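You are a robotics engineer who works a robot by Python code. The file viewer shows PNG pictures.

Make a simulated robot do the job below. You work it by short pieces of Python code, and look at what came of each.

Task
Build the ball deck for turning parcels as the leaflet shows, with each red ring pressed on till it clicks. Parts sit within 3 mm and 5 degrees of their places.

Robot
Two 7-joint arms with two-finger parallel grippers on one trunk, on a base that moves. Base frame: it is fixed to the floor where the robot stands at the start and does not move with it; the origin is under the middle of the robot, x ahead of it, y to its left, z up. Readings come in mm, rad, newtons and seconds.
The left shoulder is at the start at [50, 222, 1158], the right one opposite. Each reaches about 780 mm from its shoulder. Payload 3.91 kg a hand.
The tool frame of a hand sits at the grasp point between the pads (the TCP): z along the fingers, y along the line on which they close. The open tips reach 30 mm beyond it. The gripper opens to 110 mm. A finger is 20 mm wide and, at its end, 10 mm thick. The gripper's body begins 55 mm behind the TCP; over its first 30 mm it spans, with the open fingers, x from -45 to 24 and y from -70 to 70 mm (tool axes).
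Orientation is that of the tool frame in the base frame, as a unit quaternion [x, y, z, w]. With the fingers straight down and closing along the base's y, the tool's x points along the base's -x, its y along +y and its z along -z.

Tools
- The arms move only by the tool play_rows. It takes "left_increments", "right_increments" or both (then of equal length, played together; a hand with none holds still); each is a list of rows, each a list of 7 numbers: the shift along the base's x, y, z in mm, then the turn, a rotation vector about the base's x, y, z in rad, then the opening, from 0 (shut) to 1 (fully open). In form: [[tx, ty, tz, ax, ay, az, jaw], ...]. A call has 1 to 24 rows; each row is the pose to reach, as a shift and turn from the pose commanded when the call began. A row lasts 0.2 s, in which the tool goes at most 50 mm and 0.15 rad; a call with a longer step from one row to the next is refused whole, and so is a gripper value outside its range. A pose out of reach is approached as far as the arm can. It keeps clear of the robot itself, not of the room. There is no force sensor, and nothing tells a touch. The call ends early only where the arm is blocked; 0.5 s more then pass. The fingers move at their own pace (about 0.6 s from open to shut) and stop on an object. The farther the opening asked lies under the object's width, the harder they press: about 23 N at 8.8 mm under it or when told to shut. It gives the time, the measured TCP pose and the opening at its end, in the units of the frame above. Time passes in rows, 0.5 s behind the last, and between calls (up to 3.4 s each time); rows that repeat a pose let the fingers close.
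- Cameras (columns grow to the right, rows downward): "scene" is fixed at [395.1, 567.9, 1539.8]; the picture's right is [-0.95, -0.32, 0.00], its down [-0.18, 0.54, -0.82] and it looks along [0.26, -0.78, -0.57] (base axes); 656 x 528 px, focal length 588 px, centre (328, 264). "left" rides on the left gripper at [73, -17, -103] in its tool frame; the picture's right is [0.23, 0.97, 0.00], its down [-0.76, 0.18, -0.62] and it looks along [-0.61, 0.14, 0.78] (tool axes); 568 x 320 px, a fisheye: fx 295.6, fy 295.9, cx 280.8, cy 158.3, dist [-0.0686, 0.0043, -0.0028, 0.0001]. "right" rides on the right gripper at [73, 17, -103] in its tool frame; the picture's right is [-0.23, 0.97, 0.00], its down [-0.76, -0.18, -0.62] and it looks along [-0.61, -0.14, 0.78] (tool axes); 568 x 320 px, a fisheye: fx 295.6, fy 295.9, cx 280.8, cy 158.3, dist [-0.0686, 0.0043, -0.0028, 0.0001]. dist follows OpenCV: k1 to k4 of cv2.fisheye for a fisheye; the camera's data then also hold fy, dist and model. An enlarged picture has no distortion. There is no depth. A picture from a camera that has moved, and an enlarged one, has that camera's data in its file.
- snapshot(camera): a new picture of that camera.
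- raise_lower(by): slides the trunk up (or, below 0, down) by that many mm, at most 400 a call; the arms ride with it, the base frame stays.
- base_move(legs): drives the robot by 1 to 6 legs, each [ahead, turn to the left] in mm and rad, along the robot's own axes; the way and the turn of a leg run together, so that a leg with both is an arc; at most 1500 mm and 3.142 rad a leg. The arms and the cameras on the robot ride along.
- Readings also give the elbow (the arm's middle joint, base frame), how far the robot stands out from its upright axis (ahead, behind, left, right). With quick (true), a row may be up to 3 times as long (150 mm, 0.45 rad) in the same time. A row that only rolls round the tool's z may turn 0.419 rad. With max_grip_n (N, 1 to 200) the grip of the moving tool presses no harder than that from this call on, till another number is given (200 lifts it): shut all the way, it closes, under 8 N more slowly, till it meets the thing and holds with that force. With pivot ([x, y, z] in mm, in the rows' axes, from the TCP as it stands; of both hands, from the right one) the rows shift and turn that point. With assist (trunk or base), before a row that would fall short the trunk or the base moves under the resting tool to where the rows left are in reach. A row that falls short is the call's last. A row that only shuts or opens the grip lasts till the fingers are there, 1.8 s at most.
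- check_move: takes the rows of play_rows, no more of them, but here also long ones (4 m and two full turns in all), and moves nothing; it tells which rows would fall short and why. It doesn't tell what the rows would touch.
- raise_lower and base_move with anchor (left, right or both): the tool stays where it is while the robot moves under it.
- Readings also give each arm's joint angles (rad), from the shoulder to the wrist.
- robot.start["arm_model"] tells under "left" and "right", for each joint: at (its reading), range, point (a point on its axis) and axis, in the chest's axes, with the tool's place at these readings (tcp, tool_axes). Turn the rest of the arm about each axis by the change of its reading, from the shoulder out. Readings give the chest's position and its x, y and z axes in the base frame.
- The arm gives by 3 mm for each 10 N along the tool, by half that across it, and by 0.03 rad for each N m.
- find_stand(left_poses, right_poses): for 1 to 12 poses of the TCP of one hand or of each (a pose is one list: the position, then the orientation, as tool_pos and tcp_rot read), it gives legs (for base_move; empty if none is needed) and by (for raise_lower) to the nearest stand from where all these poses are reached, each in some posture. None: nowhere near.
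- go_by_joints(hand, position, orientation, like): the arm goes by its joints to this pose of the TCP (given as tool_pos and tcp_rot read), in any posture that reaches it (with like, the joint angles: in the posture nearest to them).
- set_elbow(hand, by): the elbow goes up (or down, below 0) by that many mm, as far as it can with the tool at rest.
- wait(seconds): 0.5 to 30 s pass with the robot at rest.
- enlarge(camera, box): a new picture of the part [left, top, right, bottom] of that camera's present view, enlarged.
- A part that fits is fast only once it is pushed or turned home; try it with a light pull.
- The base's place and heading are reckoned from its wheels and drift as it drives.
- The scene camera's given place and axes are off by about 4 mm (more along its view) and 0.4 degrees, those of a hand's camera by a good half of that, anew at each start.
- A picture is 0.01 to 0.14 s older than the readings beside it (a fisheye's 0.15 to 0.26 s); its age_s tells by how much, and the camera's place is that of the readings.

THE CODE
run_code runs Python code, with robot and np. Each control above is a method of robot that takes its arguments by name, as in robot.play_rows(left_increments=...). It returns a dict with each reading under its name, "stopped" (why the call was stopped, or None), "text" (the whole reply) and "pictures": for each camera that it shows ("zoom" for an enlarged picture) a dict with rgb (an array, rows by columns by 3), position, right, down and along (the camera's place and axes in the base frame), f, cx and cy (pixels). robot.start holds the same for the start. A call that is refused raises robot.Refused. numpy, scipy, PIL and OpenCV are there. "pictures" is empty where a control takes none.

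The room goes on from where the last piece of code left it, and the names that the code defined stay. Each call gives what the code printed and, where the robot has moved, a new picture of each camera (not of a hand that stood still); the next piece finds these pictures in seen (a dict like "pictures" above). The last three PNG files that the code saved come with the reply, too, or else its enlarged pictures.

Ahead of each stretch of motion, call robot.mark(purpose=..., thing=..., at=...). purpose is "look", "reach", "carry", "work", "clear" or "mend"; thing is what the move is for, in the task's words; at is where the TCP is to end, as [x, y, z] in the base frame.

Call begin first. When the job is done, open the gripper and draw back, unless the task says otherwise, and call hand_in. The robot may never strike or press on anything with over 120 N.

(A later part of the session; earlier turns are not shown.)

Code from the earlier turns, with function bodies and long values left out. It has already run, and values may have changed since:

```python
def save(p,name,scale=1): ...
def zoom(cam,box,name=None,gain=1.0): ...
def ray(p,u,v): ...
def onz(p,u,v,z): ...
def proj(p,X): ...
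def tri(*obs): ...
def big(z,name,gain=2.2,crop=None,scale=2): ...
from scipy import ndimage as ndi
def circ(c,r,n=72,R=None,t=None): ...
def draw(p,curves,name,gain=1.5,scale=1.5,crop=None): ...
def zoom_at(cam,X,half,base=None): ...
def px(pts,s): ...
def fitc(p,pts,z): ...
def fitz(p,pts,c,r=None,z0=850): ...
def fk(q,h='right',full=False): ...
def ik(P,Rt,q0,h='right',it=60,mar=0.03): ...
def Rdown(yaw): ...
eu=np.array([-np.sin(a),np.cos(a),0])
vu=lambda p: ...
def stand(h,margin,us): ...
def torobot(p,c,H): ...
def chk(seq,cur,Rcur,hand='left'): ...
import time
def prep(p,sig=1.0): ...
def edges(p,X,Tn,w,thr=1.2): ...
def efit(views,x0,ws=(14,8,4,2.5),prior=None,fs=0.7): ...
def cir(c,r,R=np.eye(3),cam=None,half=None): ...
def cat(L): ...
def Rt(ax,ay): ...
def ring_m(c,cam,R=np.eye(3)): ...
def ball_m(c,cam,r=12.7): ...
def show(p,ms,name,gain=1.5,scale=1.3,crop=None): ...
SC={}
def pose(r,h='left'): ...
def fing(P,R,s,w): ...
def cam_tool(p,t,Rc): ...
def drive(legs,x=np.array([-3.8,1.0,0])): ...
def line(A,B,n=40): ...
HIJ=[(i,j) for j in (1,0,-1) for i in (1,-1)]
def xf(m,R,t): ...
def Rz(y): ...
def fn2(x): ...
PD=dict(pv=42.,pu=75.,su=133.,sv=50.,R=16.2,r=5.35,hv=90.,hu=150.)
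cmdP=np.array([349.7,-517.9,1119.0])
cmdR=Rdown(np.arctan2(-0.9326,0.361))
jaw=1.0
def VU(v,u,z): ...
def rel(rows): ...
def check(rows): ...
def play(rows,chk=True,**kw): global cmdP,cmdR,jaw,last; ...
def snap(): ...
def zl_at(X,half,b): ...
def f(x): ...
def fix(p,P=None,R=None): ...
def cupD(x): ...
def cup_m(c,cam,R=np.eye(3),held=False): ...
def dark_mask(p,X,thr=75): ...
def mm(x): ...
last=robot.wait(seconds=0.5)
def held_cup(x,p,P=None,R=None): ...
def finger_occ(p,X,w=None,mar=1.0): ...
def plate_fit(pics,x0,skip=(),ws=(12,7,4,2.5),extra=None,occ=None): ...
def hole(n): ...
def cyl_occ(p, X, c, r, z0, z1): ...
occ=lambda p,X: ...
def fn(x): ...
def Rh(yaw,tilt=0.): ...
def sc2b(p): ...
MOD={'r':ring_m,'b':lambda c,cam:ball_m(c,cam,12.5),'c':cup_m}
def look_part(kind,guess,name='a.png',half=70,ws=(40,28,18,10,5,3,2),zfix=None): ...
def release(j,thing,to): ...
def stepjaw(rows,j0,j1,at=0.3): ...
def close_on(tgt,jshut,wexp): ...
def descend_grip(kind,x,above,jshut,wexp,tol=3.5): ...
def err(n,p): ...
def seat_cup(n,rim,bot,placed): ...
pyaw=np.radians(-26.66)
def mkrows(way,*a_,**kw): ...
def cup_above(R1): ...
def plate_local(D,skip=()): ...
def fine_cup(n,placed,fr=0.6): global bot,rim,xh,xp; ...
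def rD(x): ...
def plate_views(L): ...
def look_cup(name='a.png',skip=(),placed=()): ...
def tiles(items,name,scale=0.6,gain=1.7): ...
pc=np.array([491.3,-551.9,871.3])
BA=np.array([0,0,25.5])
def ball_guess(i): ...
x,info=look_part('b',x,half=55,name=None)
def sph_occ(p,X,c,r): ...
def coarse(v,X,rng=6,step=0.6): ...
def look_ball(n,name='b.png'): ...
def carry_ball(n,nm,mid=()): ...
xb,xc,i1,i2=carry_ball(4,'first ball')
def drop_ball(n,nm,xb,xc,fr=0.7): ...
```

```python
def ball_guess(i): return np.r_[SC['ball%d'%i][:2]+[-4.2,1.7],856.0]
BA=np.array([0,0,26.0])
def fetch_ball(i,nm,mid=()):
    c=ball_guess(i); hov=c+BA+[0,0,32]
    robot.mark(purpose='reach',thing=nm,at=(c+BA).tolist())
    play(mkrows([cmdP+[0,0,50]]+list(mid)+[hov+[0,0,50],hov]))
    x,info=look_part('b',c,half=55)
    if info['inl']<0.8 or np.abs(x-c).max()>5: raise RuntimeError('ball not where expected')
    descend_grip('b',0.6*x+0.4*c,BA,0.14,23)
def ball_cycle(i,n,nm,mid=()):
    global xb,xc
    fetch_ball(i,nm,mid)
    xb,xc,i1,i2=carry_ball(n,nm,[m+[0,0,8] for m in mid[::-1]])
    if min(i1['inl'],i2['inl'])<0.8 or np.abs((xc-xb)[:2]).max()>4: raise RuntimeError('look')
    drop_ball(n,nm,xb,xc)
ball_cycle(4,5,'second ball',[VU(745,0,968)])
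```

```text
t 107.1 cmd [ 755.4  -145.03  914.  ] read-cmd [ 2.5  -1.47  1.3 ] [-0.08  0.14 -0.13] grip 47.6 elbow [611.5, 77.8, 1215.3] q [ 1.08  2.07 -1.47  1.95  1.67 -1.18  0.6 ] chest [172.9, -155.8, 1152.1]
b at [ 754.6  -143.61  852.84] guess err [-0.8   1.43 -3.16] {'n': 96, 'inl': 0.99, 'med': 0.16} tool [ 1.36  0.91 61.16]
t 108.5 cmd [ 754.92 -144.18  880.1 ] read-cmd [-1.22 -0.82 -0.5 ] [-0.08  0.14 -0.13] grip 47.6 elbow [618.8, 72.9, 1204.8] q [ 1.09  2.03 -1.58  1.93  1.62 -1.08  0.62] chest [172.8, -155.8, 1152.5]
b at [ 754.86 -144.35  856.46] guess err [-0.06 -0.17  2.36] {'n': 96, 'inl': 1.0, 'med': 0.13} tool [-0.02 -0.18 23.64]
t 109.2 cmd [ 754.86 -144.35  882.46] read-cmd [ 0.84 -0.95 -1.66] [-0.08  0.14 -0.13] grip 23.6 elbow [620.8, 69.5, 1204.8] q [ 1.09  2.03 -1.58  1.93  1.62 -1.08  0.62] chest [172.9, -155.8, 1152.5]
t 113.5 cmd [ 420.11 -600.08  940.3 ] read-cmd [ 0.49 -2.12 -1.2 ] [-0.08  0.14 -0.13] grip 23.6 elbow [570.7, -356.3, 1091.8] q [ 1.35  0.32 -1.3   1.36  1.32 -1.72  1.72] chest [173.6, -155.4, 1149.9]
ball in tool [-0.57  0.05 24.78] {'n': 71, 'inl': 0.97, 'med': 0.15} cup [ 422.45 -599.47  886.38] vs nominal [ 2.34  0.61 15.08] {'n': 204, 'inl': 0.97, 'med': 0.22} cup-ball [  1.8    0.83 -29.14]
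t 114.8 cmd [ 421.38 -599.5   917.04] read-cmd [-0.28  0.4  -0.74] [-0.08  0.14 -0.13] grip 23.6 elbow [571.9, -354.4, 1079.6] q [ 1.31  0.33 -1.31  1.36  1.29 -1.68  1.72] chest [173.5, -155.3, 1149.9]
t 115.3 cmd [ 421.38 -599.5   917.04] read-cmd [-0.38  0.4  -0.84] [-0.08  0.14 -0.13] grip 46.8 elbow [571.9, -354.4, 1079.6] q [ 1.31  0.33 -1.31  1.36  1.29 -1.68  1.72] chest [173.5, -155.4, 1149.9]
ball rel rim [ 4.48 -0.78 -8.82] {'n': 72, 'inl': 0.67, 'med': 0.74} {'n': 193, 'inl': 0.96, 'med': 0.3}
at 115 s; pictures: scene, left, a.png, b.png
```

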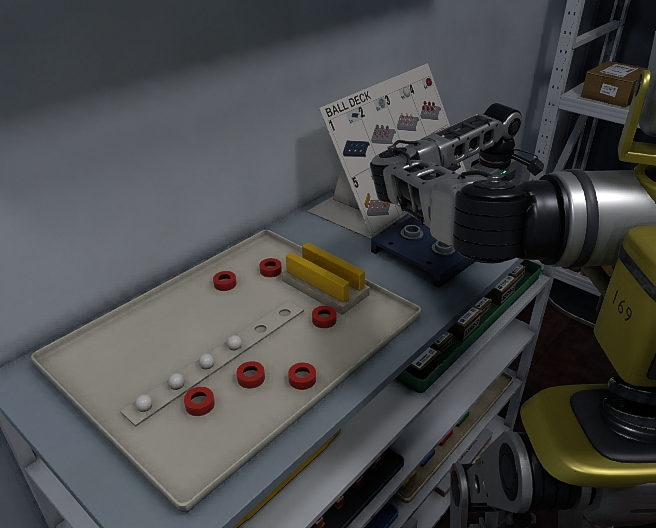

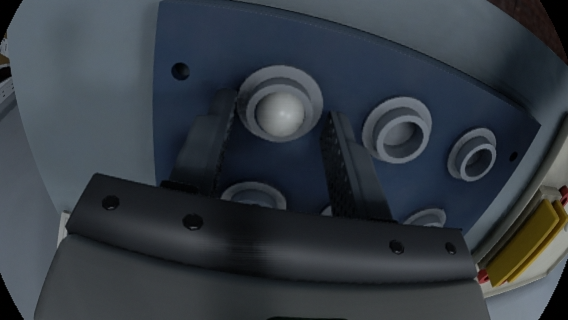

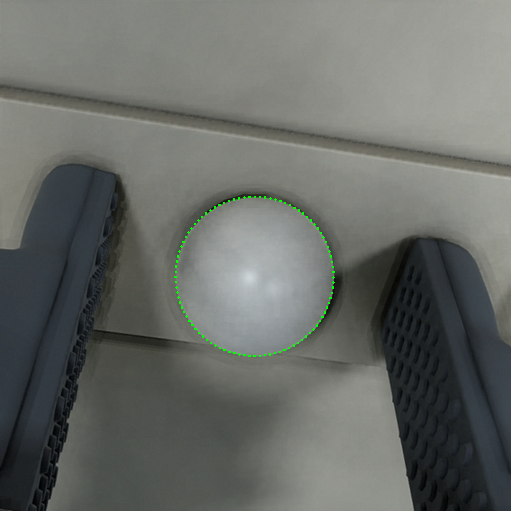

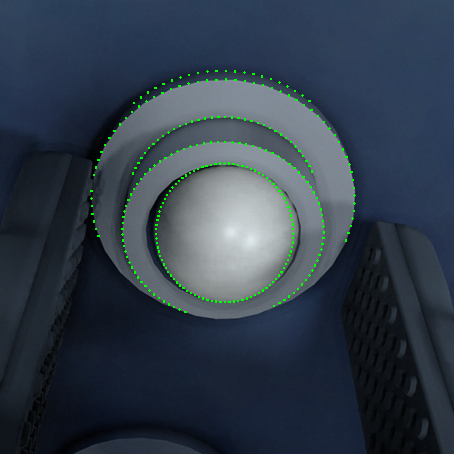

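```python
def fetch_ball(i,nm,mid=()):
    c=ball_guess(i); hov=c+BA+[0,0,32]
    robot.mark(purpose='reach',thing=nm,at=(c+BA).tolist())
    play(mkrows([cmdP+[0,0,50]]+list(mid)+[hov+[0,0,50],hov]))
    x,info=look_part('b',c,half=55)
    if info['inl']<0.8 or np.abs(x-c).max()>5: raise RuntimeError('ball not where expected')
    descend_grip('b',np.r_[(0.5*x+0.5*c)[:2],856.0],BA,0.14,23)
def close_on(tgt,jshut,wexp):
    if np.linalg.norm(tgt-cmdP)>1.6: play([(cmdP+0.8*(tgt-cmdP),cmdR,jaw),(cmdP+0.8*(tgt-cmdP),cmdR,jshut)],chk=False)
    else: play([(cmdP.copy(),cmdR,jshut)],chk=False)
    if abs(last['left_grip_width']-wexp)>3.5: raise RuntimeError('unexpected width')
ball_cycle(3,2,'third ball',[VU(755,0,968)])
```

```text
t 119.7 cmd [779.33 -89.8  914.  ] read-cmd [ 2.27 -0.7  -1.2 ] [-0.08  0.14 -0.02] grip 46.8 elbow [590.3, 97.5, 1212.6] q [ 1.15  2.17 -1.57  1.85  1.71 -1.18  0.38] chest [173.9, -154.8, 1148.6]
b at [778.93 -91.66 854.73] guess err [-0.39 -1.86 -1.27] {'n': 94, 'inl': 0.98, 'med': 0.15} tool [-0.49 -1.84 59.27]
t 121.2 cmd [779.13 -90.73 882.  ] read-cmd [ 1.07 -0.77 -0.6 ] [-0.08  0.14 -0.13] grip 46.8 elbow [601.7, 88.2, 1201.4] q [ 1.15  2.12 -1.66  1.83  1.69 -1.08  0.4 ] chest [173.9, -154.7, 1148.6]
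b at [779.42 -89.16 856.59] guess err [0.29 1.57 0.59] {'n': 96, 'inl': 1.0, 'med': 0.13} tool [ 0.45  1.54 25.41]
t 121.9 cmd [779.36 -89.47 882.47] read-cmd [ 0.14 -0.93 -0.17] [-0.08  0.14 -0.13] grip 23.9 elbow [595.5, 91.3, 1200.5] q [ 1.15  2.12 -1.66  1.83  1.69 -1.08  0.4 ] chest [173.8, -154.7, 1148.6]
t 126.1 cmd [ 528.83 -570.75  940.3 ] read-cmd [ 1.57  0.05 -0.3 ] [-0.08  0.14 -0.13] grip 23.8 elbow [628.4, -303.5, 1088.4] q [ 1.3   0.59 -1.22  1.44  1.32 -1.73  1.52] chest [174.3, -156.6, 1149.7]
ball in tool [ 0.29  0.03 25.47] {'n': 73, 'inl': 0.96, 'med': 0.2} cup [ 527.61 -572.54  885.91] vs nominal [-1.22 -1.8  14.61] {'n': 212, 'inl': 0.98, 'med': 0.22} cup-ball [ -0.98  -1.96 -28.91]
t 127.3 cmd [ 528.15 -572.11  916.81] read-cmd [ 0.25  0.81 -1.21] [-0.08  0.14 -0.02] grip 23.8 elbow [625.4, -300.5, 1082.9] q [ 1.27  0.58 -1.25  1.42  1.3  -1.68  1.52] chest [173.4, -155.5, 1151.3]
t 127.9 cmd [ 528.15 -572.11  916.81] read-cmd [ 0.25  0.71 -1.31] [-0.08  0.14 -0.02] grip 46.9 elbow [625.4, -300.5, 1082.9] q [ 1.27  0.58 -1.25  1.42  1.3  -1.68  1.52] chest [173.3, -155.4, 1151.2]
ball rel rim [-0.37 -0.22  1.04] {'n': 91, 'inl': 0.84, 'med': 0.29} {'n': 216, 'inl': 0.97, 'med': 0.29}
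at 128 s; pictures: scene, left, a.png, b.png
```

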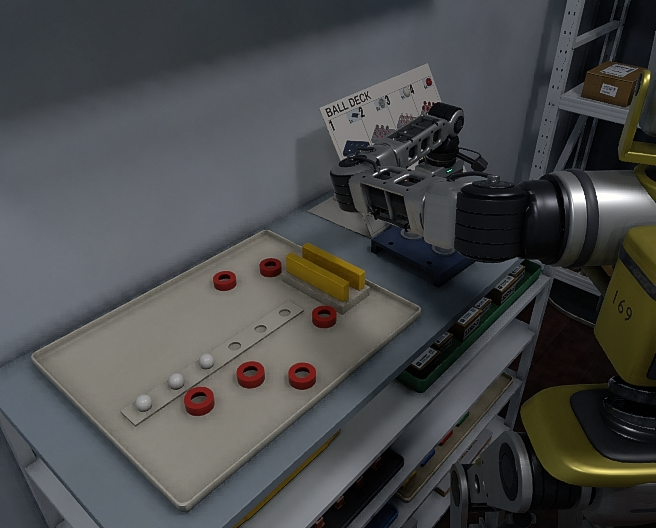

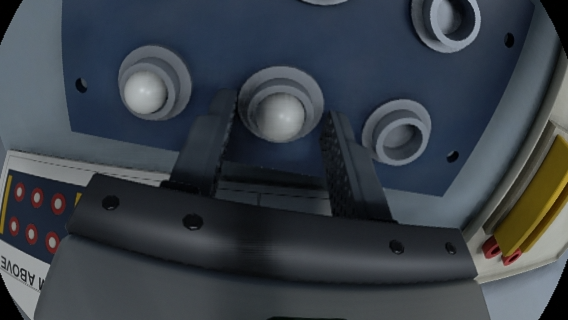

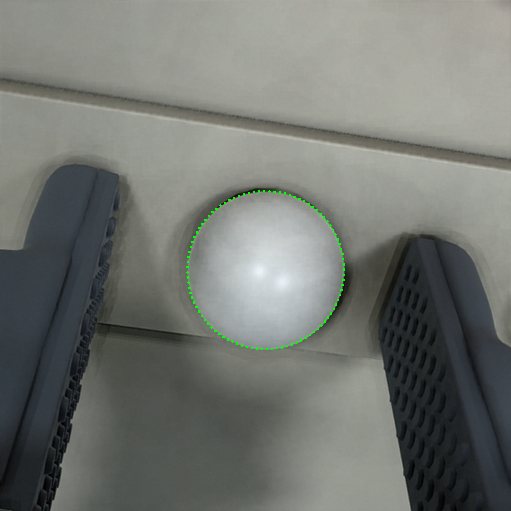

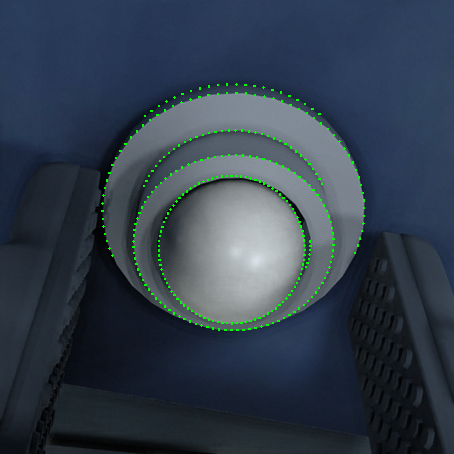

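```python
ball_cycle(2,3,'fourth ball',[VU(760,20,968)])
```

```text
t 132.2 cmd [803.31 -34.57 914.  ] read-cmd [ 2.89 -2.93 -2.1 ] [-0.08  0.14 -0.13] grip 46.9 elbow [577.5, 111.5, 1207.3] q [ 1.21  2.2  -1.65  1.69  1.75 -1.18  0.18] chest [173.4, -156.6, 1152.7]
b at [801.92 -34.02 858.65] guess err [-1.39  0.54  2.65] {'n': 93, 'inl': 0.97, 'med': 0.21} tool [ 1.48 -0.14 55.35]
t 133.4 cmd [802.62 -34.3  882.  ] read-cmd [ 1.08  0.8  -0.7 ] [-0.08  0.14 -0.02] grip 46.9 elbow [586.7, 106.2, 1201.8] q [ 1.22  2.17 -1.75  1.67  1.74 -1.09  0.18] chest [173.5, -156.5, 1152.7]
b at [801.42 -34.47 855.4 ] guess err [-1.19 -0.18 -0.6 ] {'n': 96, 'inl': 1.0, 'med': 0.13} tool [ 0.99 -0.7  26.6 ]
t 134.0 cmd [802.62 -34.3  882.  ] read-cmd [ 0.98  1.   -0.6 ] [-0.   -0.   -0.02] grip 23.8 elbow [586.7, 106.2, 1201.8] q [ 1.22  2.17 -1.75  1.68  1.74 -1.09  0.18] chest [173.4, -156.5, 1152.7]
t 138.5 cmd [ 453.77 -533.05  940.3 ] read-cmd [ 0.33 -0.55 -1.4 ] [-0.08  0.14 -0.02] grip 23.8 elbow [626.5, -304.2, 1085.8] q [ 1.3   0.58 -1.29  1.71  1.36 -1.73  1.82] chest [173.4, -156.6, 1152.3]
ball in tool [ 0.47  0.05 25.22] {'n': 75, 'inl': 0.95, 'med': 0.2} cup [ 454.47 -533.36  886.54] vs nominal [ 0.7  -0.31 15.24] {'n': 204, 'inl': 0.97, 'med': 0.23} cup-ball [  1.1   -0.56 -28.54]
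t 139.7 cmd [ 454.54 -533.45  917.12] read-cmd [ 1.26 -0.15 -0.32] [-0.08  0.14 -0.02] grip 23.8 elbow [625.4, -300.7, 1081.2] q [ 1.26  0.58 -1.31  1.7   1.32 -1.69  1.8 ] chest [173.5, -156.5, 1152.3]
t 140.3 cmd [ 454.54 -533.45  917.12] read-cmd [ 1.16 -0.15 -0.32] [-0.08  0.14 -0.02] grip 46.7 elbow [625.4, -300.7, 1081.2] q [ 1.26  0.58 -1.31  1.7   1.32 -1.69  1.8 ] chest [173.4, -156.5, 1152.3]
ball rel rim [ 2.05 -0.23 -5.36] {'n': 77, 'inl': 0.58, 'med': 0.76} {'n': 193, 'inl': 0.93, 'med': 0.26}
at 140 s; pictures: scene, left, a.png, b.png
```

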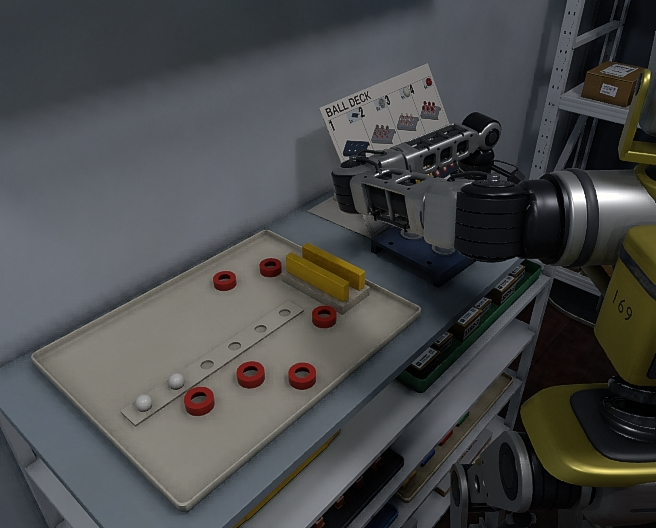

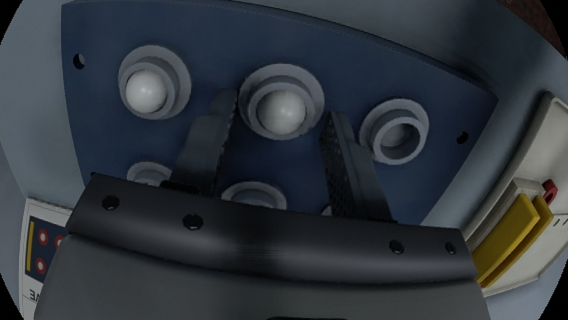

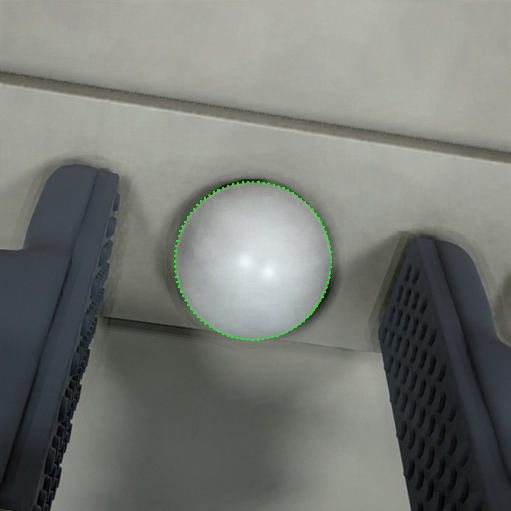

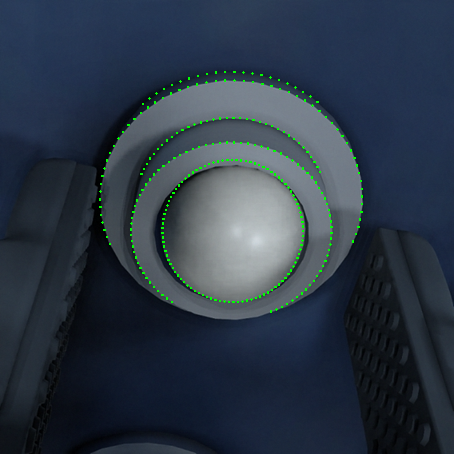

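```python
ball_cycle(1,0,'fifth ball',[VU(765,40,968)])
```

```text
t 145.0 cmd [827.21  20.64 914.  ] read-cmd [ 0.99  0.66 -0.5 ] [-0.08  0.14 -0.02] grip 46.7 elbow [571.3, 118.9, 1190.4] q [ 1.31  2.23 -1.7   1.51  1.76 -1.25 -0.03] chest [174.4, -155.4, 1151.6]
b at [826.53  21.26 856.37] guess err [-0.67  0.61  0.37] {'n': 95, 'inl': 0.99, 'med': 0.17} tool [ 0.88  0.25 57.63]
t 146.2 cmd [826.87  20.95 882.  ] read-cmd [ 1.33 -1.25  0.8 ] [-0.08  0.14 -0.02] grip 46.7 elbow [578.4, 114.4, 1179.7] q [ 1.34  2.2  -1.81  1.48  1.75 -1.17 -0.03] chest [174.4, -155.4, 1151.6]
b at [825.49  21.55 854.89] guess err [-1.38  0.6  -1.11] {'n': 96, 'inl': 1.0, 'med': 0.12} tool [ 1.5  -0.09 27.11]
t 146.9 cmd [825.77  21.43 881.11] read-cmd [ 0.33 -1.13 -0.51] [-0.08  0.14 -0.02] grip 23.8 elbow [577.0, 114.1, 1182.2] q [ 1.34  2.2  -1.81  1.49  1.75 -1.16 -0.03] chest [174.4, -155.5, 1151.6]
t 151.2 cmd [ 562.49 -503.72  940.3 ] read-cmd [ 1.11 -1.08 -1.9 ] [-0.14 -0.08 -0.13] grip 23.6 elbow [667.8, -237.3, 1093.6] q [ 1.27  0.84 -1.23  1.7   1.38 -1.7   1.54] chest [174.5, -155.4, 1151.9]
ball in tool [ 0.11  0.02 25.42] {'n': 74, 'inl': 0.91, 'med': 0.18} cup [ 562.5  -503.86  885.91] vs nominal [ 0.01 -0.14 14.61] {'n': 214, 'inl': 0.97, 'med': 0.2} cup-ball [  0.1   -0.21 -28.97]
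t 152.5 cmd [ 562.56 -503.86  916.8 ] read-cmd [ 1.04 -0.64  0.7 ] [-0.16 -0.2  -0.13] grip 23.6 elbow [668.4, -236.8, 1084.7] q [ 1.22  0.84 -1.25  1.69  1.35 -1.66  1.54] chest [174.2, -155.3, 1152.0]
t 153.1 cmd [ 562.56 -503.86  916.8 ] read-cmd [ 0.94 -1.04 -3.9 ] [-0.14 -0.08 -0.13] grip 47.8 elbow [666.1, -233.9, 1084.1] q [ 1.22  0.84 -1.25  1.69  1.34 -1.65  1.54] chest [174.4, -155.4, 1151.8]
ball rel rim [ 0.51 -0.37 -1.49] {'n': 77, 'inl': 0.91, 'med': 0.21} {'n': 206, 'inl': 0.93, 'med': 0.25}
at 153 s; pictures: scene, left, a.png, b.png
```

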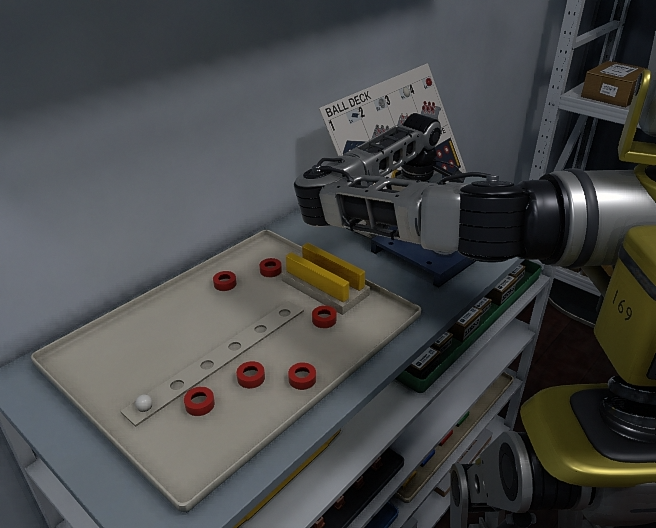

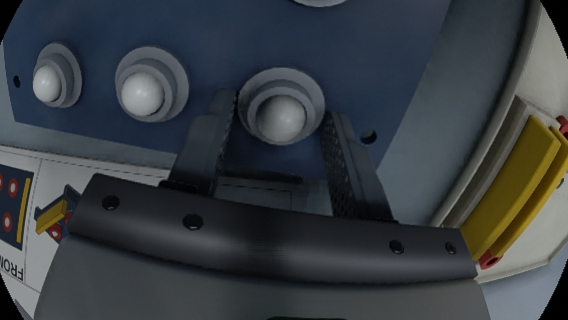

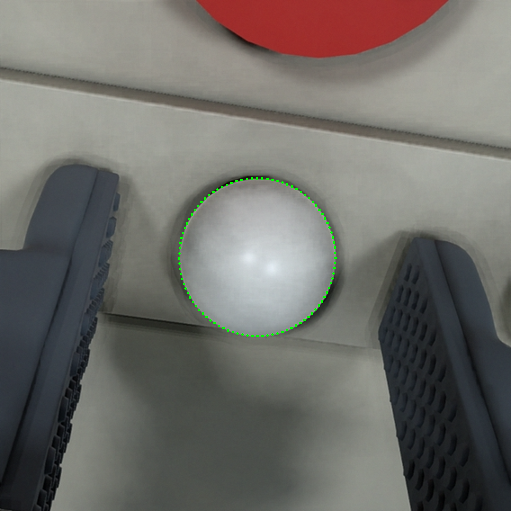

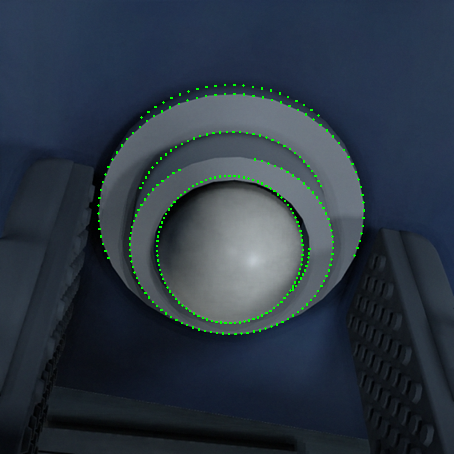

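```python
ball_cycle(0,1,'sixth ball',[VU(770,80,968)])
```

```text
t 157.6 cmd [851.17  75.81 914.  ] read-cmd [ 1.33 -0.71 -1.  ] [-0.16 -0.2  -0.13] grip 47.8 elbow [578.1, 116.3, 1183.0] q [ 1.35  2.2  -1.76  1.26  1.82 -1.26 -0.26] chest [173.9, -155.1, 1151.9]
b at [849.84  76.44 855.36] guess err [-1.32  0.63 -0.64] {'n': 95, 'inl': 0.98, 'med': 0.21} tool [ 1.46 -0.04 58.64]
t 158.7 cmd [850.51  76.12 882.  ] read-cmd [ 1.09 -0.12 -0.8 ] [-0.14 -0.08 -0.02] grip 47.8 elbow [582.4, 112.6, 1177.1] q [ 1.4   2.17 -1.87  1.24  1.82 -1.19 -0.26] chest [174.0, -155.1, 1151.9]
b at [848.52  77.04 853.87] guess err [-1.98  0.92 -2.13] {'n': 96, 'inl': 1.0, 'med': 0.11} tool [ 2.18 -0.07 28.13]
t 159.8 cmd [848.92  76.86 880.29] read-cmd [ 1.78  0.44 -0.89] [-0.16 -0.2  -0.13] grip 23.8 elbow [582.1, 113.4, 1172.7] q [ 1.4   2.18 -1.88  1.24  1.82 -1.18 -0.26] chest [173.9, -155.2, 1151.9]
t 164.6 cmd [ 487.42 -466.03  940.3 ] read-cmd [ 1.18 -0.47  1.1 ] [-0.16 -0.2  -0.02] grip 23.8 elbow [660.2, -241.8, 1083.9] q [ 1.23  0.82 -1.22  1.98  1.39 -1.75  1.84] chest [173.9, -155.0, 1149.2]
ball in tool [ 0.43  0.01 23.36] {'n': 75, 'inl': 0.93, 'med': 0.15} cup [ 487.9  -467.46  884.09] vs nominal [ 0.48 -1.43 12.79] {'n': 209, 'inl': 0.92, 'med': 0.21} cup-ball [  0.86  -1.64 -32.85]
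t 165.9 cmd [ 488.02 -467.17  915.89] read-cmd [ 0.08  0.57 -0.09] [-0.14 -0.08 -0.13] grip 23.8 elbow [665.3, -238.1, 1073.6] q [ 1.18  0.82 -1.25  1.97  1.34 -1.7   1.83] chest [173.9, -155.0, 1149.2]
t 166.4 cmd [ 488.02 -467.17  915.89] read-cmd [ 0.18  0.77 -0.19] [-0.16 -0.2  -0.13] grip 46.9 elbow [662.0, -239.9, 1073.1] q [ 1.18  0.82 -1.25  1.97  1.34 -1.7   1.83] chest [173.9, -154.9, 1149.2]
ball rel rim [ 0.45 -0.39 -1.82] {'n': 79, 'inl': 0.86, 'med': 0.22} {'n': 199, 'inl': 0.91, 'med': 0.28}
at 166 s; pictures: scene, left, a.png, b.png
```

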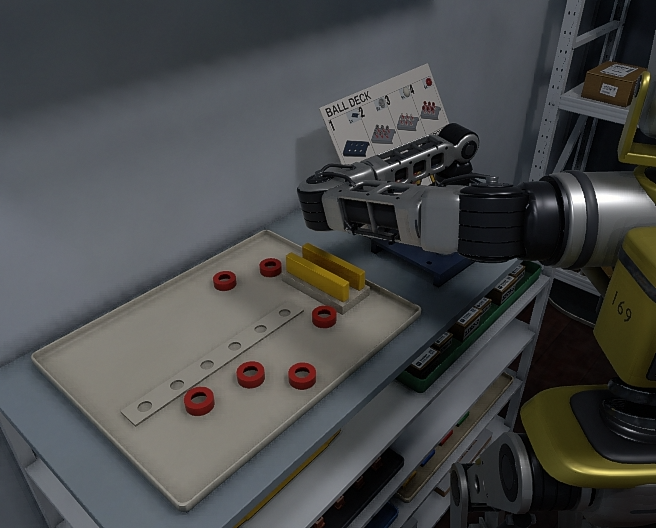

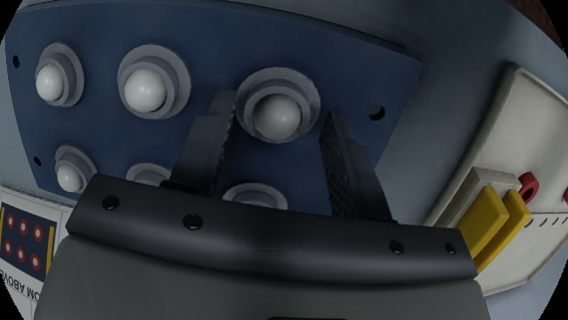

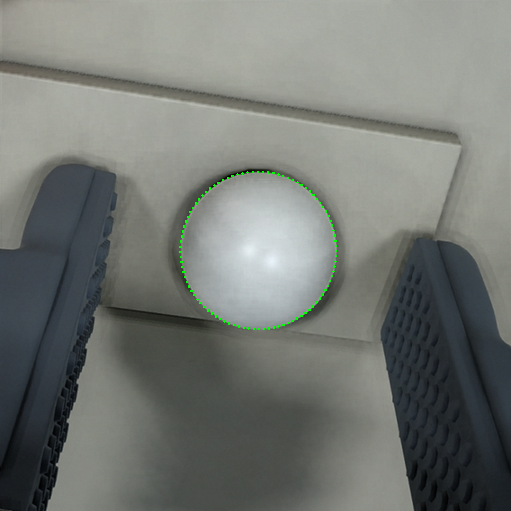

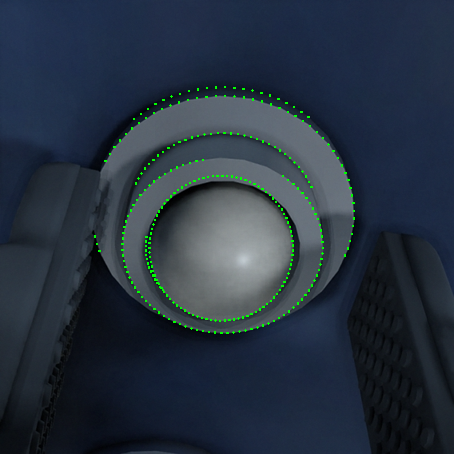

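```python
def ring_m(c,cam,R=np.eye(3)):
    z=R[:,2]; return cat([cir(c,22.25,R),cir(c,11.95,R),cir(c-16.5*z,22.25,R,cam,(.4,1.1))])
MOD['r']=ring_m
RA=np.array([0,0,18.0])
def ring_guess(i): return np.r_[SC['ring%d'%i][:2]+[-4.0,2.3],860.0]
c=ring_guess(0); hov=c+RA+[0,0,36]
robot.mark(purpose='reach',thing='first red ring',at=(c+RA).tolist())
rows=stepjaw(mkrows([cmdP+[0,0,50],VU(760,-40,968),hov+[0,0,48],hov]),0.43,0.56,0.35)
play(rows)
x,info=look_part('r',c,half=65)
L=fix(snap()); vr=fix(zl_at(x,55,L)); big(vr,'b.png',2.0,scale=1.6)
```

```text
t 170.3 cmd [ 878.51 -249.85  914.  ] read-cmd [ 0.09 -0.75 -0.5 ] [ 0.14  0.08 -0.13] grip 61.7 elbow [685.9, -41.0, 1146.2] q [ 0.98  1.54 -1.13  1.24  1.6  -1.43  0.43] chest [172.7, -155.3, 1152.5]
r at [ 879.08 -248.55  861.36] guess err [0.57 1.3  1.36] {'n': 228, 'inl': 0.96, 'med': 0.3} tool [ 0.07  1.42 52.64]
at 170 s; pictures: scene, left, a.png, b.png
```

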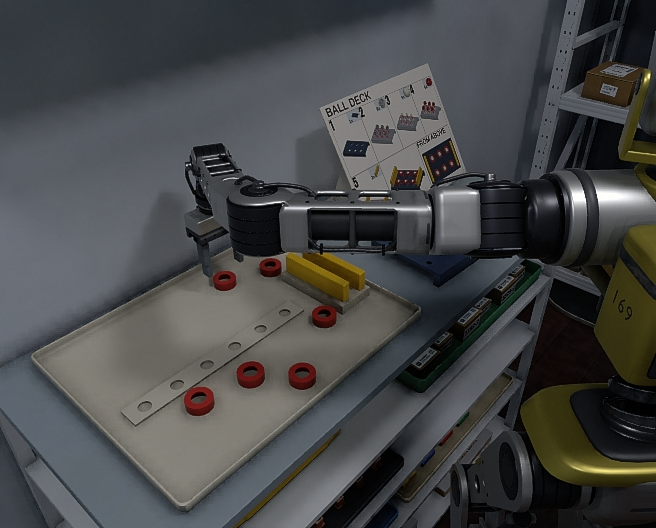

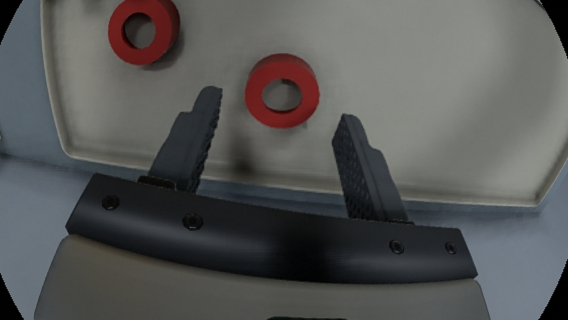

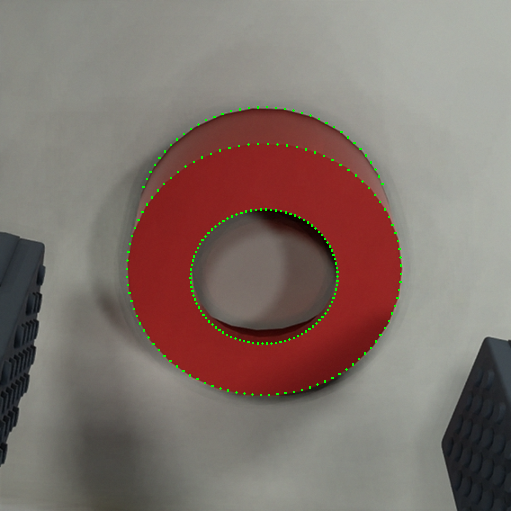

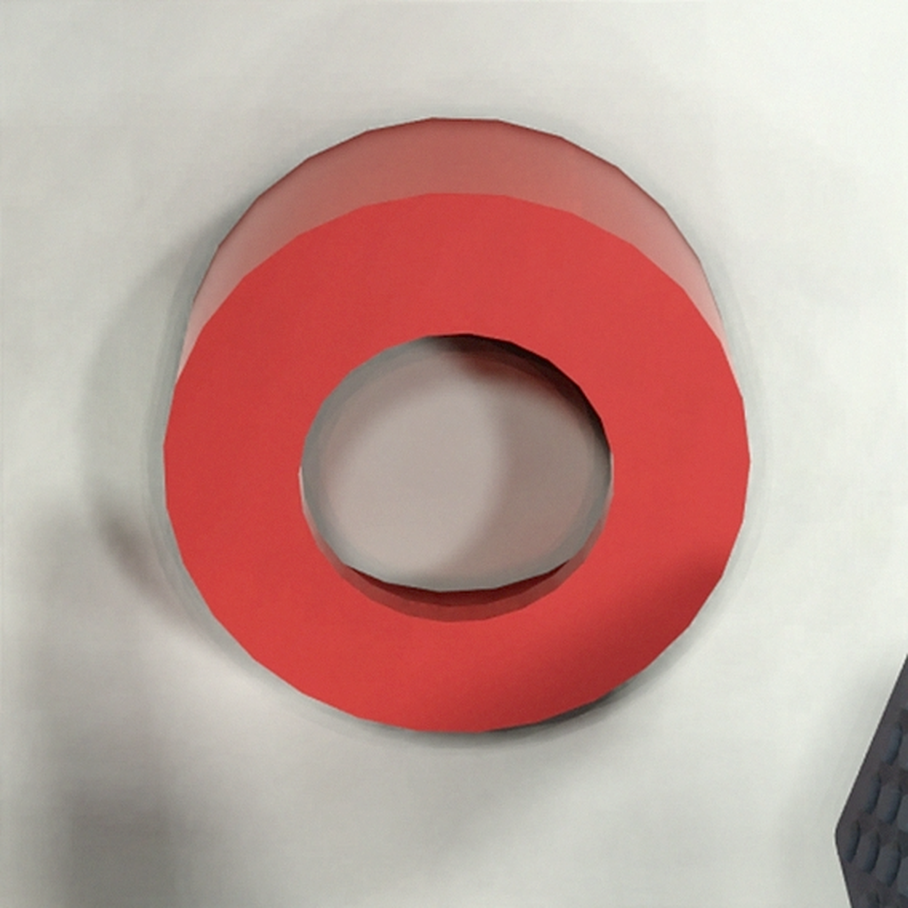

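```python
xr,info=efit([(vr,rD)],[*x,22.3,12,16.5],ws=(4,3,2),prior=lambda y:(y[3]-22.25)*100); print(xr,info)
for zz in (16,16.5,17): print(zz,[np.hypot(*(onz(vr,u,v,xr[2]-zz)-xr[:3])[:2]).round(2) for u,v in px([(352,567),(400,586),(450,591),(520,584),(572,559)],1.6)])
print('lip',fitz(vr,px([(400,597),(455,605),(520,595)],1.6),xr[:2],11.95,z0=858)[0][0]-xr[2])
descend_grip('r',np.r_[x[:2],860.4],RA,0.25,41.5)
xr,info=look_part('r',cmdP-RA,half=75,name='b.png')
```

```text
[ 878.96 -248.5   861.64   22.25   11.95   15.93] {'n': 229, 'inl': 0.98, 'med': 0.27}
16 [np.float64(18.13), np.float64(18.32), np.float64(18.2), np.float64(18.42), np.float64(18.16)]
16.5 [np.float64(18.38), np.float64(18.59), np.float64(18.48), np.float64(18.69), np.float64(18.41)]
17 [np.float64(18.64), np.float64(18.86), np.float64(18.77), np.float64(18.96), np.float64(18.65)]
lip -2.4221950678806934
t 171.7 cmd [ 879.08 -248.55  878.4 ] read-cmd [ 0.82 -0.55  0.  ] [ 0.16  0.2  -0.13] grip 61.7 elbow [688.2, -43.8, 1138.6] q [ 0.92  1.51 -1.17  1.21  1.63 -1.33  0.42] chest [172.8, -155.3, 1152.5]
r at [ 878.35 -249.27  860.12] guess err [-0.73 -0.72 -0.28] {'n': 227, 'inl': 0.91, 'med': 0.3} tool [ 0.33 -0.98 18.28]
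t 172.3 cmd [ 879.08 -248.55  878.4 ] read-cmd [ 0.82 -0.45 -0.1 ] [ 0.16  0.2  -0.13] grip 38.7 elbow [688.2, -43.8, 1138.6] q [ 0.92  1.51 -1.17  1.21  1.63 -1.33  0.41] chest [172.8, -155.3, 1152.5]
r at [ 878.64 -248.45  861.88] guess err [-0.44  0.09  1.48] {'n': 193, 'inl': 0.96, 'med': 0.27} tool [ 0.43 -0.11 16.52]
at 172 s; pictures: scene, left, a.png, b.png
```

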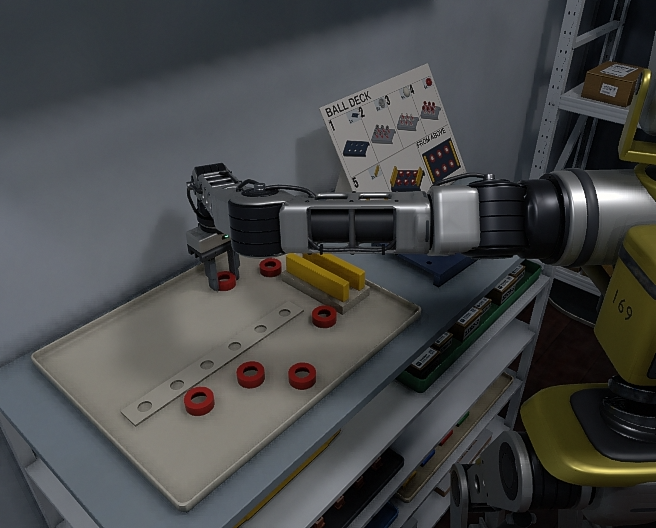

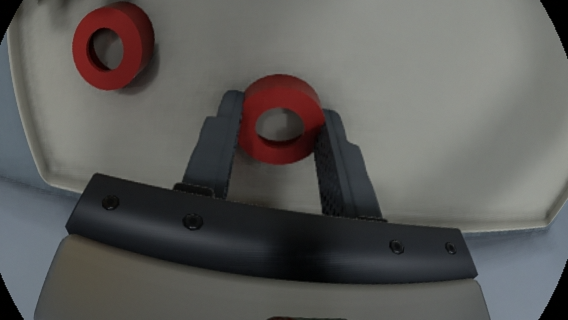

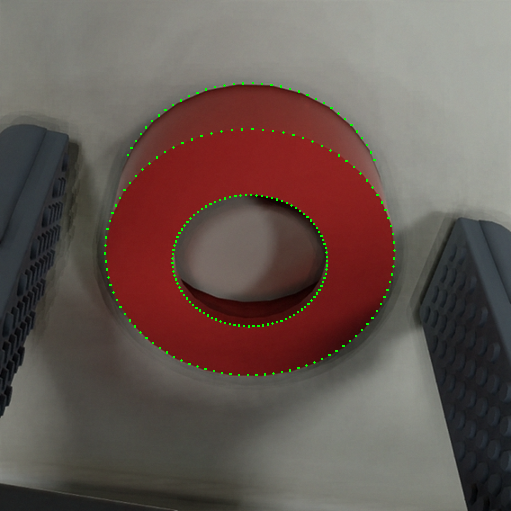

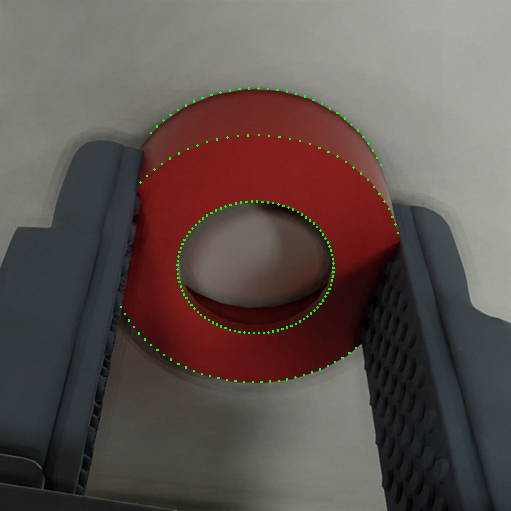

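```python
RH=16.0
def ring_m(c,cam,R=np.eye(3)):
    z=R[:,2]; return cat([cir(c,22.25,R),cir(c,11.95,R),cir(c-RH*z,22.25,R,cam,(.4,1.1))])
MOD['r']=ring_m
RINGED=set(); HELDR=np.array([0.4,0,16.5])
def sub(m,k): return tuple(t[::k] for t in m)
def look_ring(n,name='b.png',held=True,quiet=False):
    L=fix(snap()); rc=cmdP+cmdR@HELDR; v=fix(zl_at(0.6*rc+0.4*hole(n),80,L)); W=[fix(zoom('left',[60,0,500,200])),fix(zoom('left',[90,10,470,200]))]+plate_views(L)[1:]
    def fr(x):
        m=ring_m(x[:3],v['position'],Rt(*x[3:5])); ok=m[2]&~finger_occ(v,m[0],mar=1.)
        bo=sph_occ(v,m[0],hole(n)+[0,0,12.7],13.8)&(m[0][:,2]<pc[2]+27); bo[:96]=False; bo[192:]=False
        return m[0],m[1],ok&~bo
    xr,i1=efit([(v,fr)],[*rc,0,0],ws=(24,14,8,4,2.5,2))
    def occ(p,X,own=None):
        o=finger_occ(p,X,mar=2)|cyl_occ(p,X,xr[:3],23.0,xr[2]-RH,xr[2])
        for k_ in range(6):
            h=hole(k_)
            if k_==own: 
                if k_ not in RINGED: o|=sph_occ(p,X,h+[0,0,12.7],14)&(X[:,2]>pc[2]+8)&((X-h)[:,:2]@(p['position']-h)[:2]<0)
                continue
            o|=cyl_occ(p,X,h,26,pc[2]+2,pc[2]+4)|cyl_occ(p,X,h,24 if k_ in RINGED else 19.5,pc[2]+4,pc[2]+22)
        return o
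    def model(x,p):
        Rp=Rt(x[4],x[5])@Rz(x[3]); parts=[xf(plate_local(PD,range(6)),Rp,x[:3])]; Rl=Rt(x[4],x[5]); cam=p['position']
        for k_,(i,j) in enumerate(HIJ):
            c=x[:3]+Rp@np.array([i*42+x[6+2*k_],j*75+x[7+2*k_],14+(x[18] if k_==n else 0)]); z=Rl[:,2]
            if k_ in RINGED and k_!=n: m=cat([cir(c+6*z,22.25,Rl),cir(c-10*z,24,Rl,cam,(.2,1.1))])
            else: m=cat([cir(c,17.5,Rl),cir(c-10*z,24,Rl,cam,(-.2,1.1)),cir(c-14*z,24,Rl,cam,(.7,1.1)),cir(c-10*z,17.5,Rl,cam,(.4,1.1))])
            parts.append(m if k_==n else sub(m,2))
        return parts
    x=np.r_[pc,pyaw,0,0,np.zeros(13)]
    def mk(p,x0):
        parts=model(x0,p); mask=np.concatenate([m[2]&~occ(p,m[0],None if i==0 else i-1) for i,m in enumerate(parts)])
        def fn(x):
            m=cat(model(x,p)); return m[0],m[1],mask
        return (p,fn)
    pri=lambda x:np.r_[x[6:18]/0.7,x[18]/0.3,(x[4:6]-[-.003,-.005])/0.004]
    x,i2=efit([mk(p,x) for p in W[:2]],x,ws=(8,5,3),prior=pri)
    V=[mk(p,x) for p in [v]+W]
    x,i2=efit(V,x,ws=(6,3.5,2.2),prior=pri)
    Rp=Rt(x[4],x[5])@Rz(x[3]); i,j=HIJ[n]; cup=np.array([i*42+x[6+2*n],j*75+x[7+2*n],14+x[18]])
    ax=Rp.T@Rt(*xr[3:5])[:,2]; top=Rp.T@(xr[:3]-x[:3]); bot=top-RH*ax
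    print('ring in tool',cmdR.T@(xr[:3]-cmdP),i1,'plate',x[:3],np.degrees(x[3:6]),i2)
    print(' cup off hole',x[6+2*n:8+2*n],round(x[18],2),'| ring bottom - cup axis',(bot-cup)[:2],'| ring top above plate %.2f'%top[2],'tilt',np.degrees(ax[:2]))
    tiles([(v,[fr(xr),V[0][1](x)]),(W[1],[V[2][1](x)])],name,scale=0.9)
    return dict(e=np.r_[(cup-bot)[:2],0],top=top[2],x=x,xr=xr,v=v,tool=cmdR.T@(xr[:3]-cmdP))
def carry_ring(n,nm,mid=(),lift=92,R1=None,gap=12):
    R1=cmdR if R1 is None else R1
    hov=hole(n)+[0,0,14+gap+RH]-R1@HELDR
    robot.mark(purpose='carry',thing=nm+' onto its cup',at=(hov-[0,0,gap+10]).tolist())
    play(mkrows([cmdP+[0,0,lift]]+list(mid)+[hov+[0,0,42],hov],R1,rf=(.2,.75)))
    return look_ring(n)
t0=time.time(); m=carry_ring(2,'first red ring',[VU(735,-110,975)]); print(time.time()-t0)
```

```text
t 176.0 cmd [ 529.19 -570.93  929.8 ] read-cmd [-0.29 -0.37 -2.5 ] [ 0.11 -0.03 -0.02] grip 38.7 elbow [624.0, -302.5, 1087.6] q [ 1.28  0.58 -1.24  1.42  1.3  -1.7   1.52] chest [173.9, -155.6, 1154.0]
ring in tool [ 0.48 -0.14 16.51] {'n': 189, 'inl': 0.98, 'med': 0.2} plate [ 490.87 -550.86  868.92] [-26.84  -0.27  -0.44] {'n': 2262, 'inl': 0.92, 'med': 0.21}
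 cup off hole [-0.42 -0.17] -0.13 | ring bottom - cup axis [ 1.51 -0.62] | ring top above plate 43.99 tilt [0.26 0.04]
39.12275576591492
at 176 s; pictures: scene, left, b.png
```

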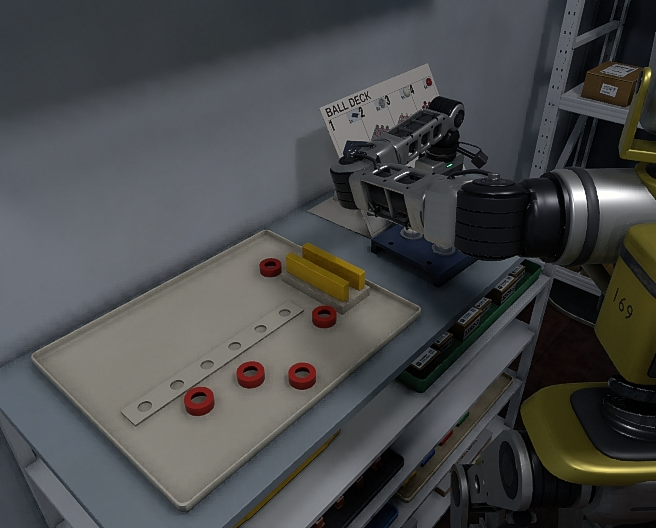

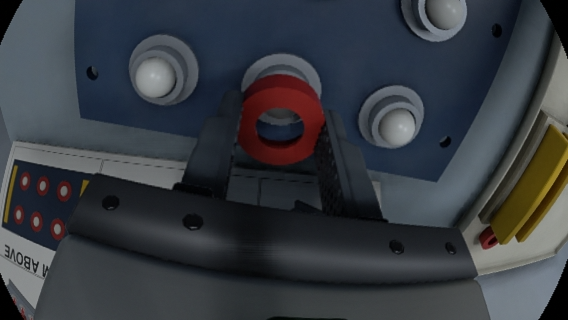

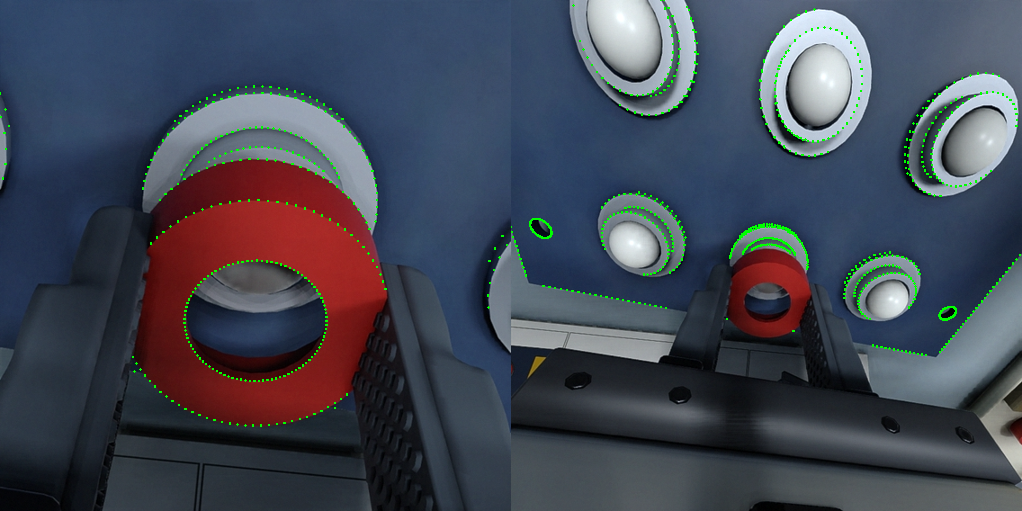

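```python
def ring_low(n,m,fr=0.6):
    d=fr*Rz(pyaw)@m['e']; z=0.5*((cmdP[2]-(m['top']-RH-14-2.5))+(pc[2]+14+2.5+RH-(cmdR@m['tool'])[2]))
    play(mkrows([np.r_[(cmdP+d)[:2],z]],vmax=8,acc=4,soft=1.6))
    return look_ring(n)
m=ring_low(2,m)
```

```text
t 177.2 cmd [ 528.55 -570.18  919.31] read-cmd [ 0.45 -1.12 -1.21] [-0.03 -0.11  0.09] grip 38.7 elbow [624.8, -297.4, 1077.4] q [ 1.26  0.58 -1.24  1.42  1.29 -1.68  1.52] chest [173.9, -155.5, 1154.0]
ring in tool [ 0.52 -0.15 16.41] {'n': 192, 'inl': 0.98, 'med': 0.24} plate [ 490.72 -550.61  872.09] [-26.83  -0.19  -0.44] {'n': 2067, 'inl': 0.91, 'med': 0.21}
 cup off hole [-0.43 -0.13] -0.02 | ring bottom - cup axis [ 0.71 -0.44] | ring top above plate 30.46 tilt [0.17 0.18]
at 177 s; pictures: scene, left, b.png
```

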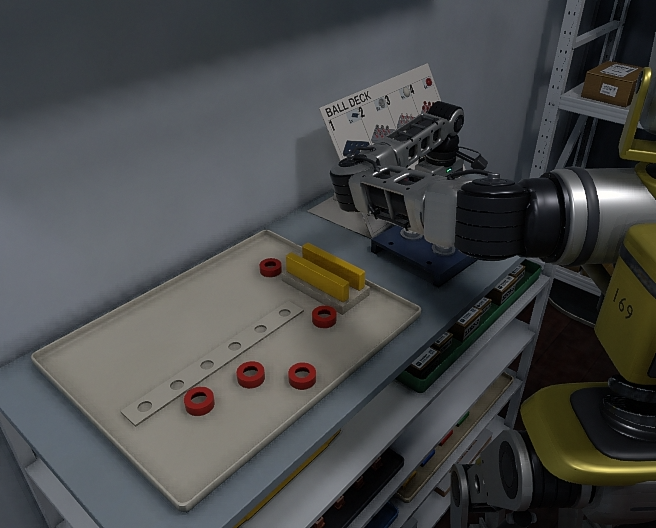

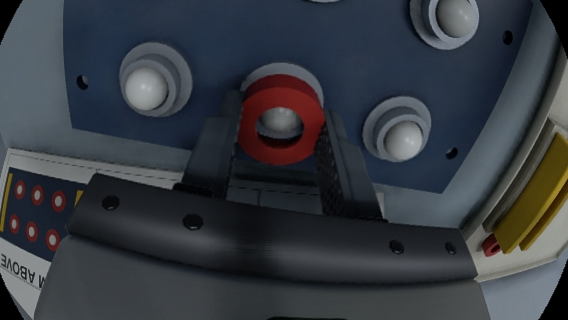

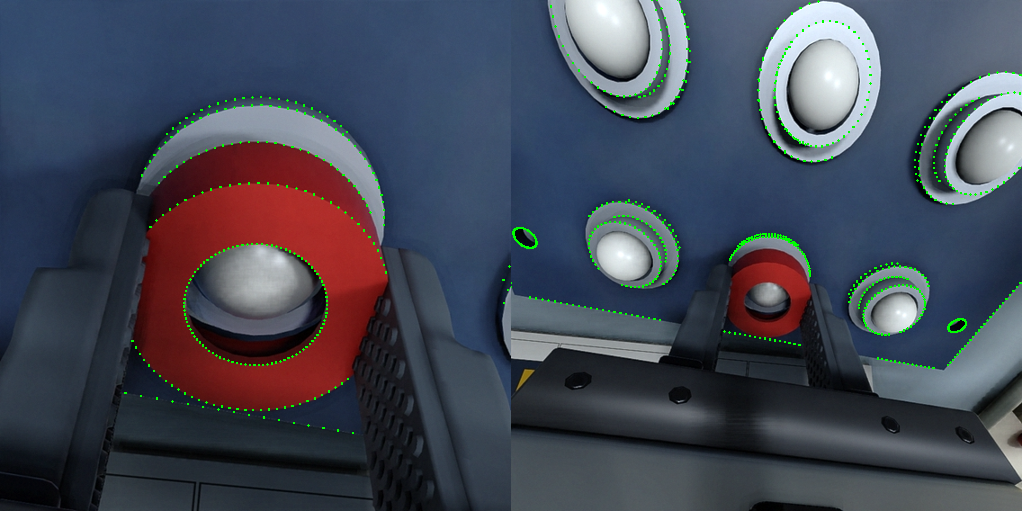

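```python
d=Rz(pyaw)@m['e']
robot.mark(purpose='work',thing='press the first red ring on',at=(cmdP+d+[0,0,-11]).tolist())
play([(cmdP+d+[0,0,-0.2],cmdR,jaw)]+mkrows([cmdP+d+[0,0,-11.0]],P=cmdP+d+[0,0,-.2],vmax=4,acc=3,soft=3),chk=False)
m=look_ring(2)
```

```text
t 178.3 cmd [ 528.11 -569.48  908.31] read-cmd [ 0.39 -2.02  1.19] [-0.   -0.    0.09] grip 38.7 elbow [628.2, -297.2, 1078.7] q [ 1.25  0.58 -1.25  1.42  1.28 -1.67  1.51] chest [173.8, -155.4, 1154.1]
ring in tool [ 0.59 -0.18 16.27] {'n': 112, 'inl': 0.97, 'med': 0.24} plate [ 491.45 -551.08  869.54] [-26.85  -0.2   -0.39] {'n': 1850, 'inl': 0.94, 'med': 0.19}
 cup off hole [-0.52  0.05] 4.02 | ring bottom - cup axis [-0.93 -0.12] | ring top above plate 22.18 tilt [0.19 0.15]
at 178 s; pictures: scene, left, b.png
```

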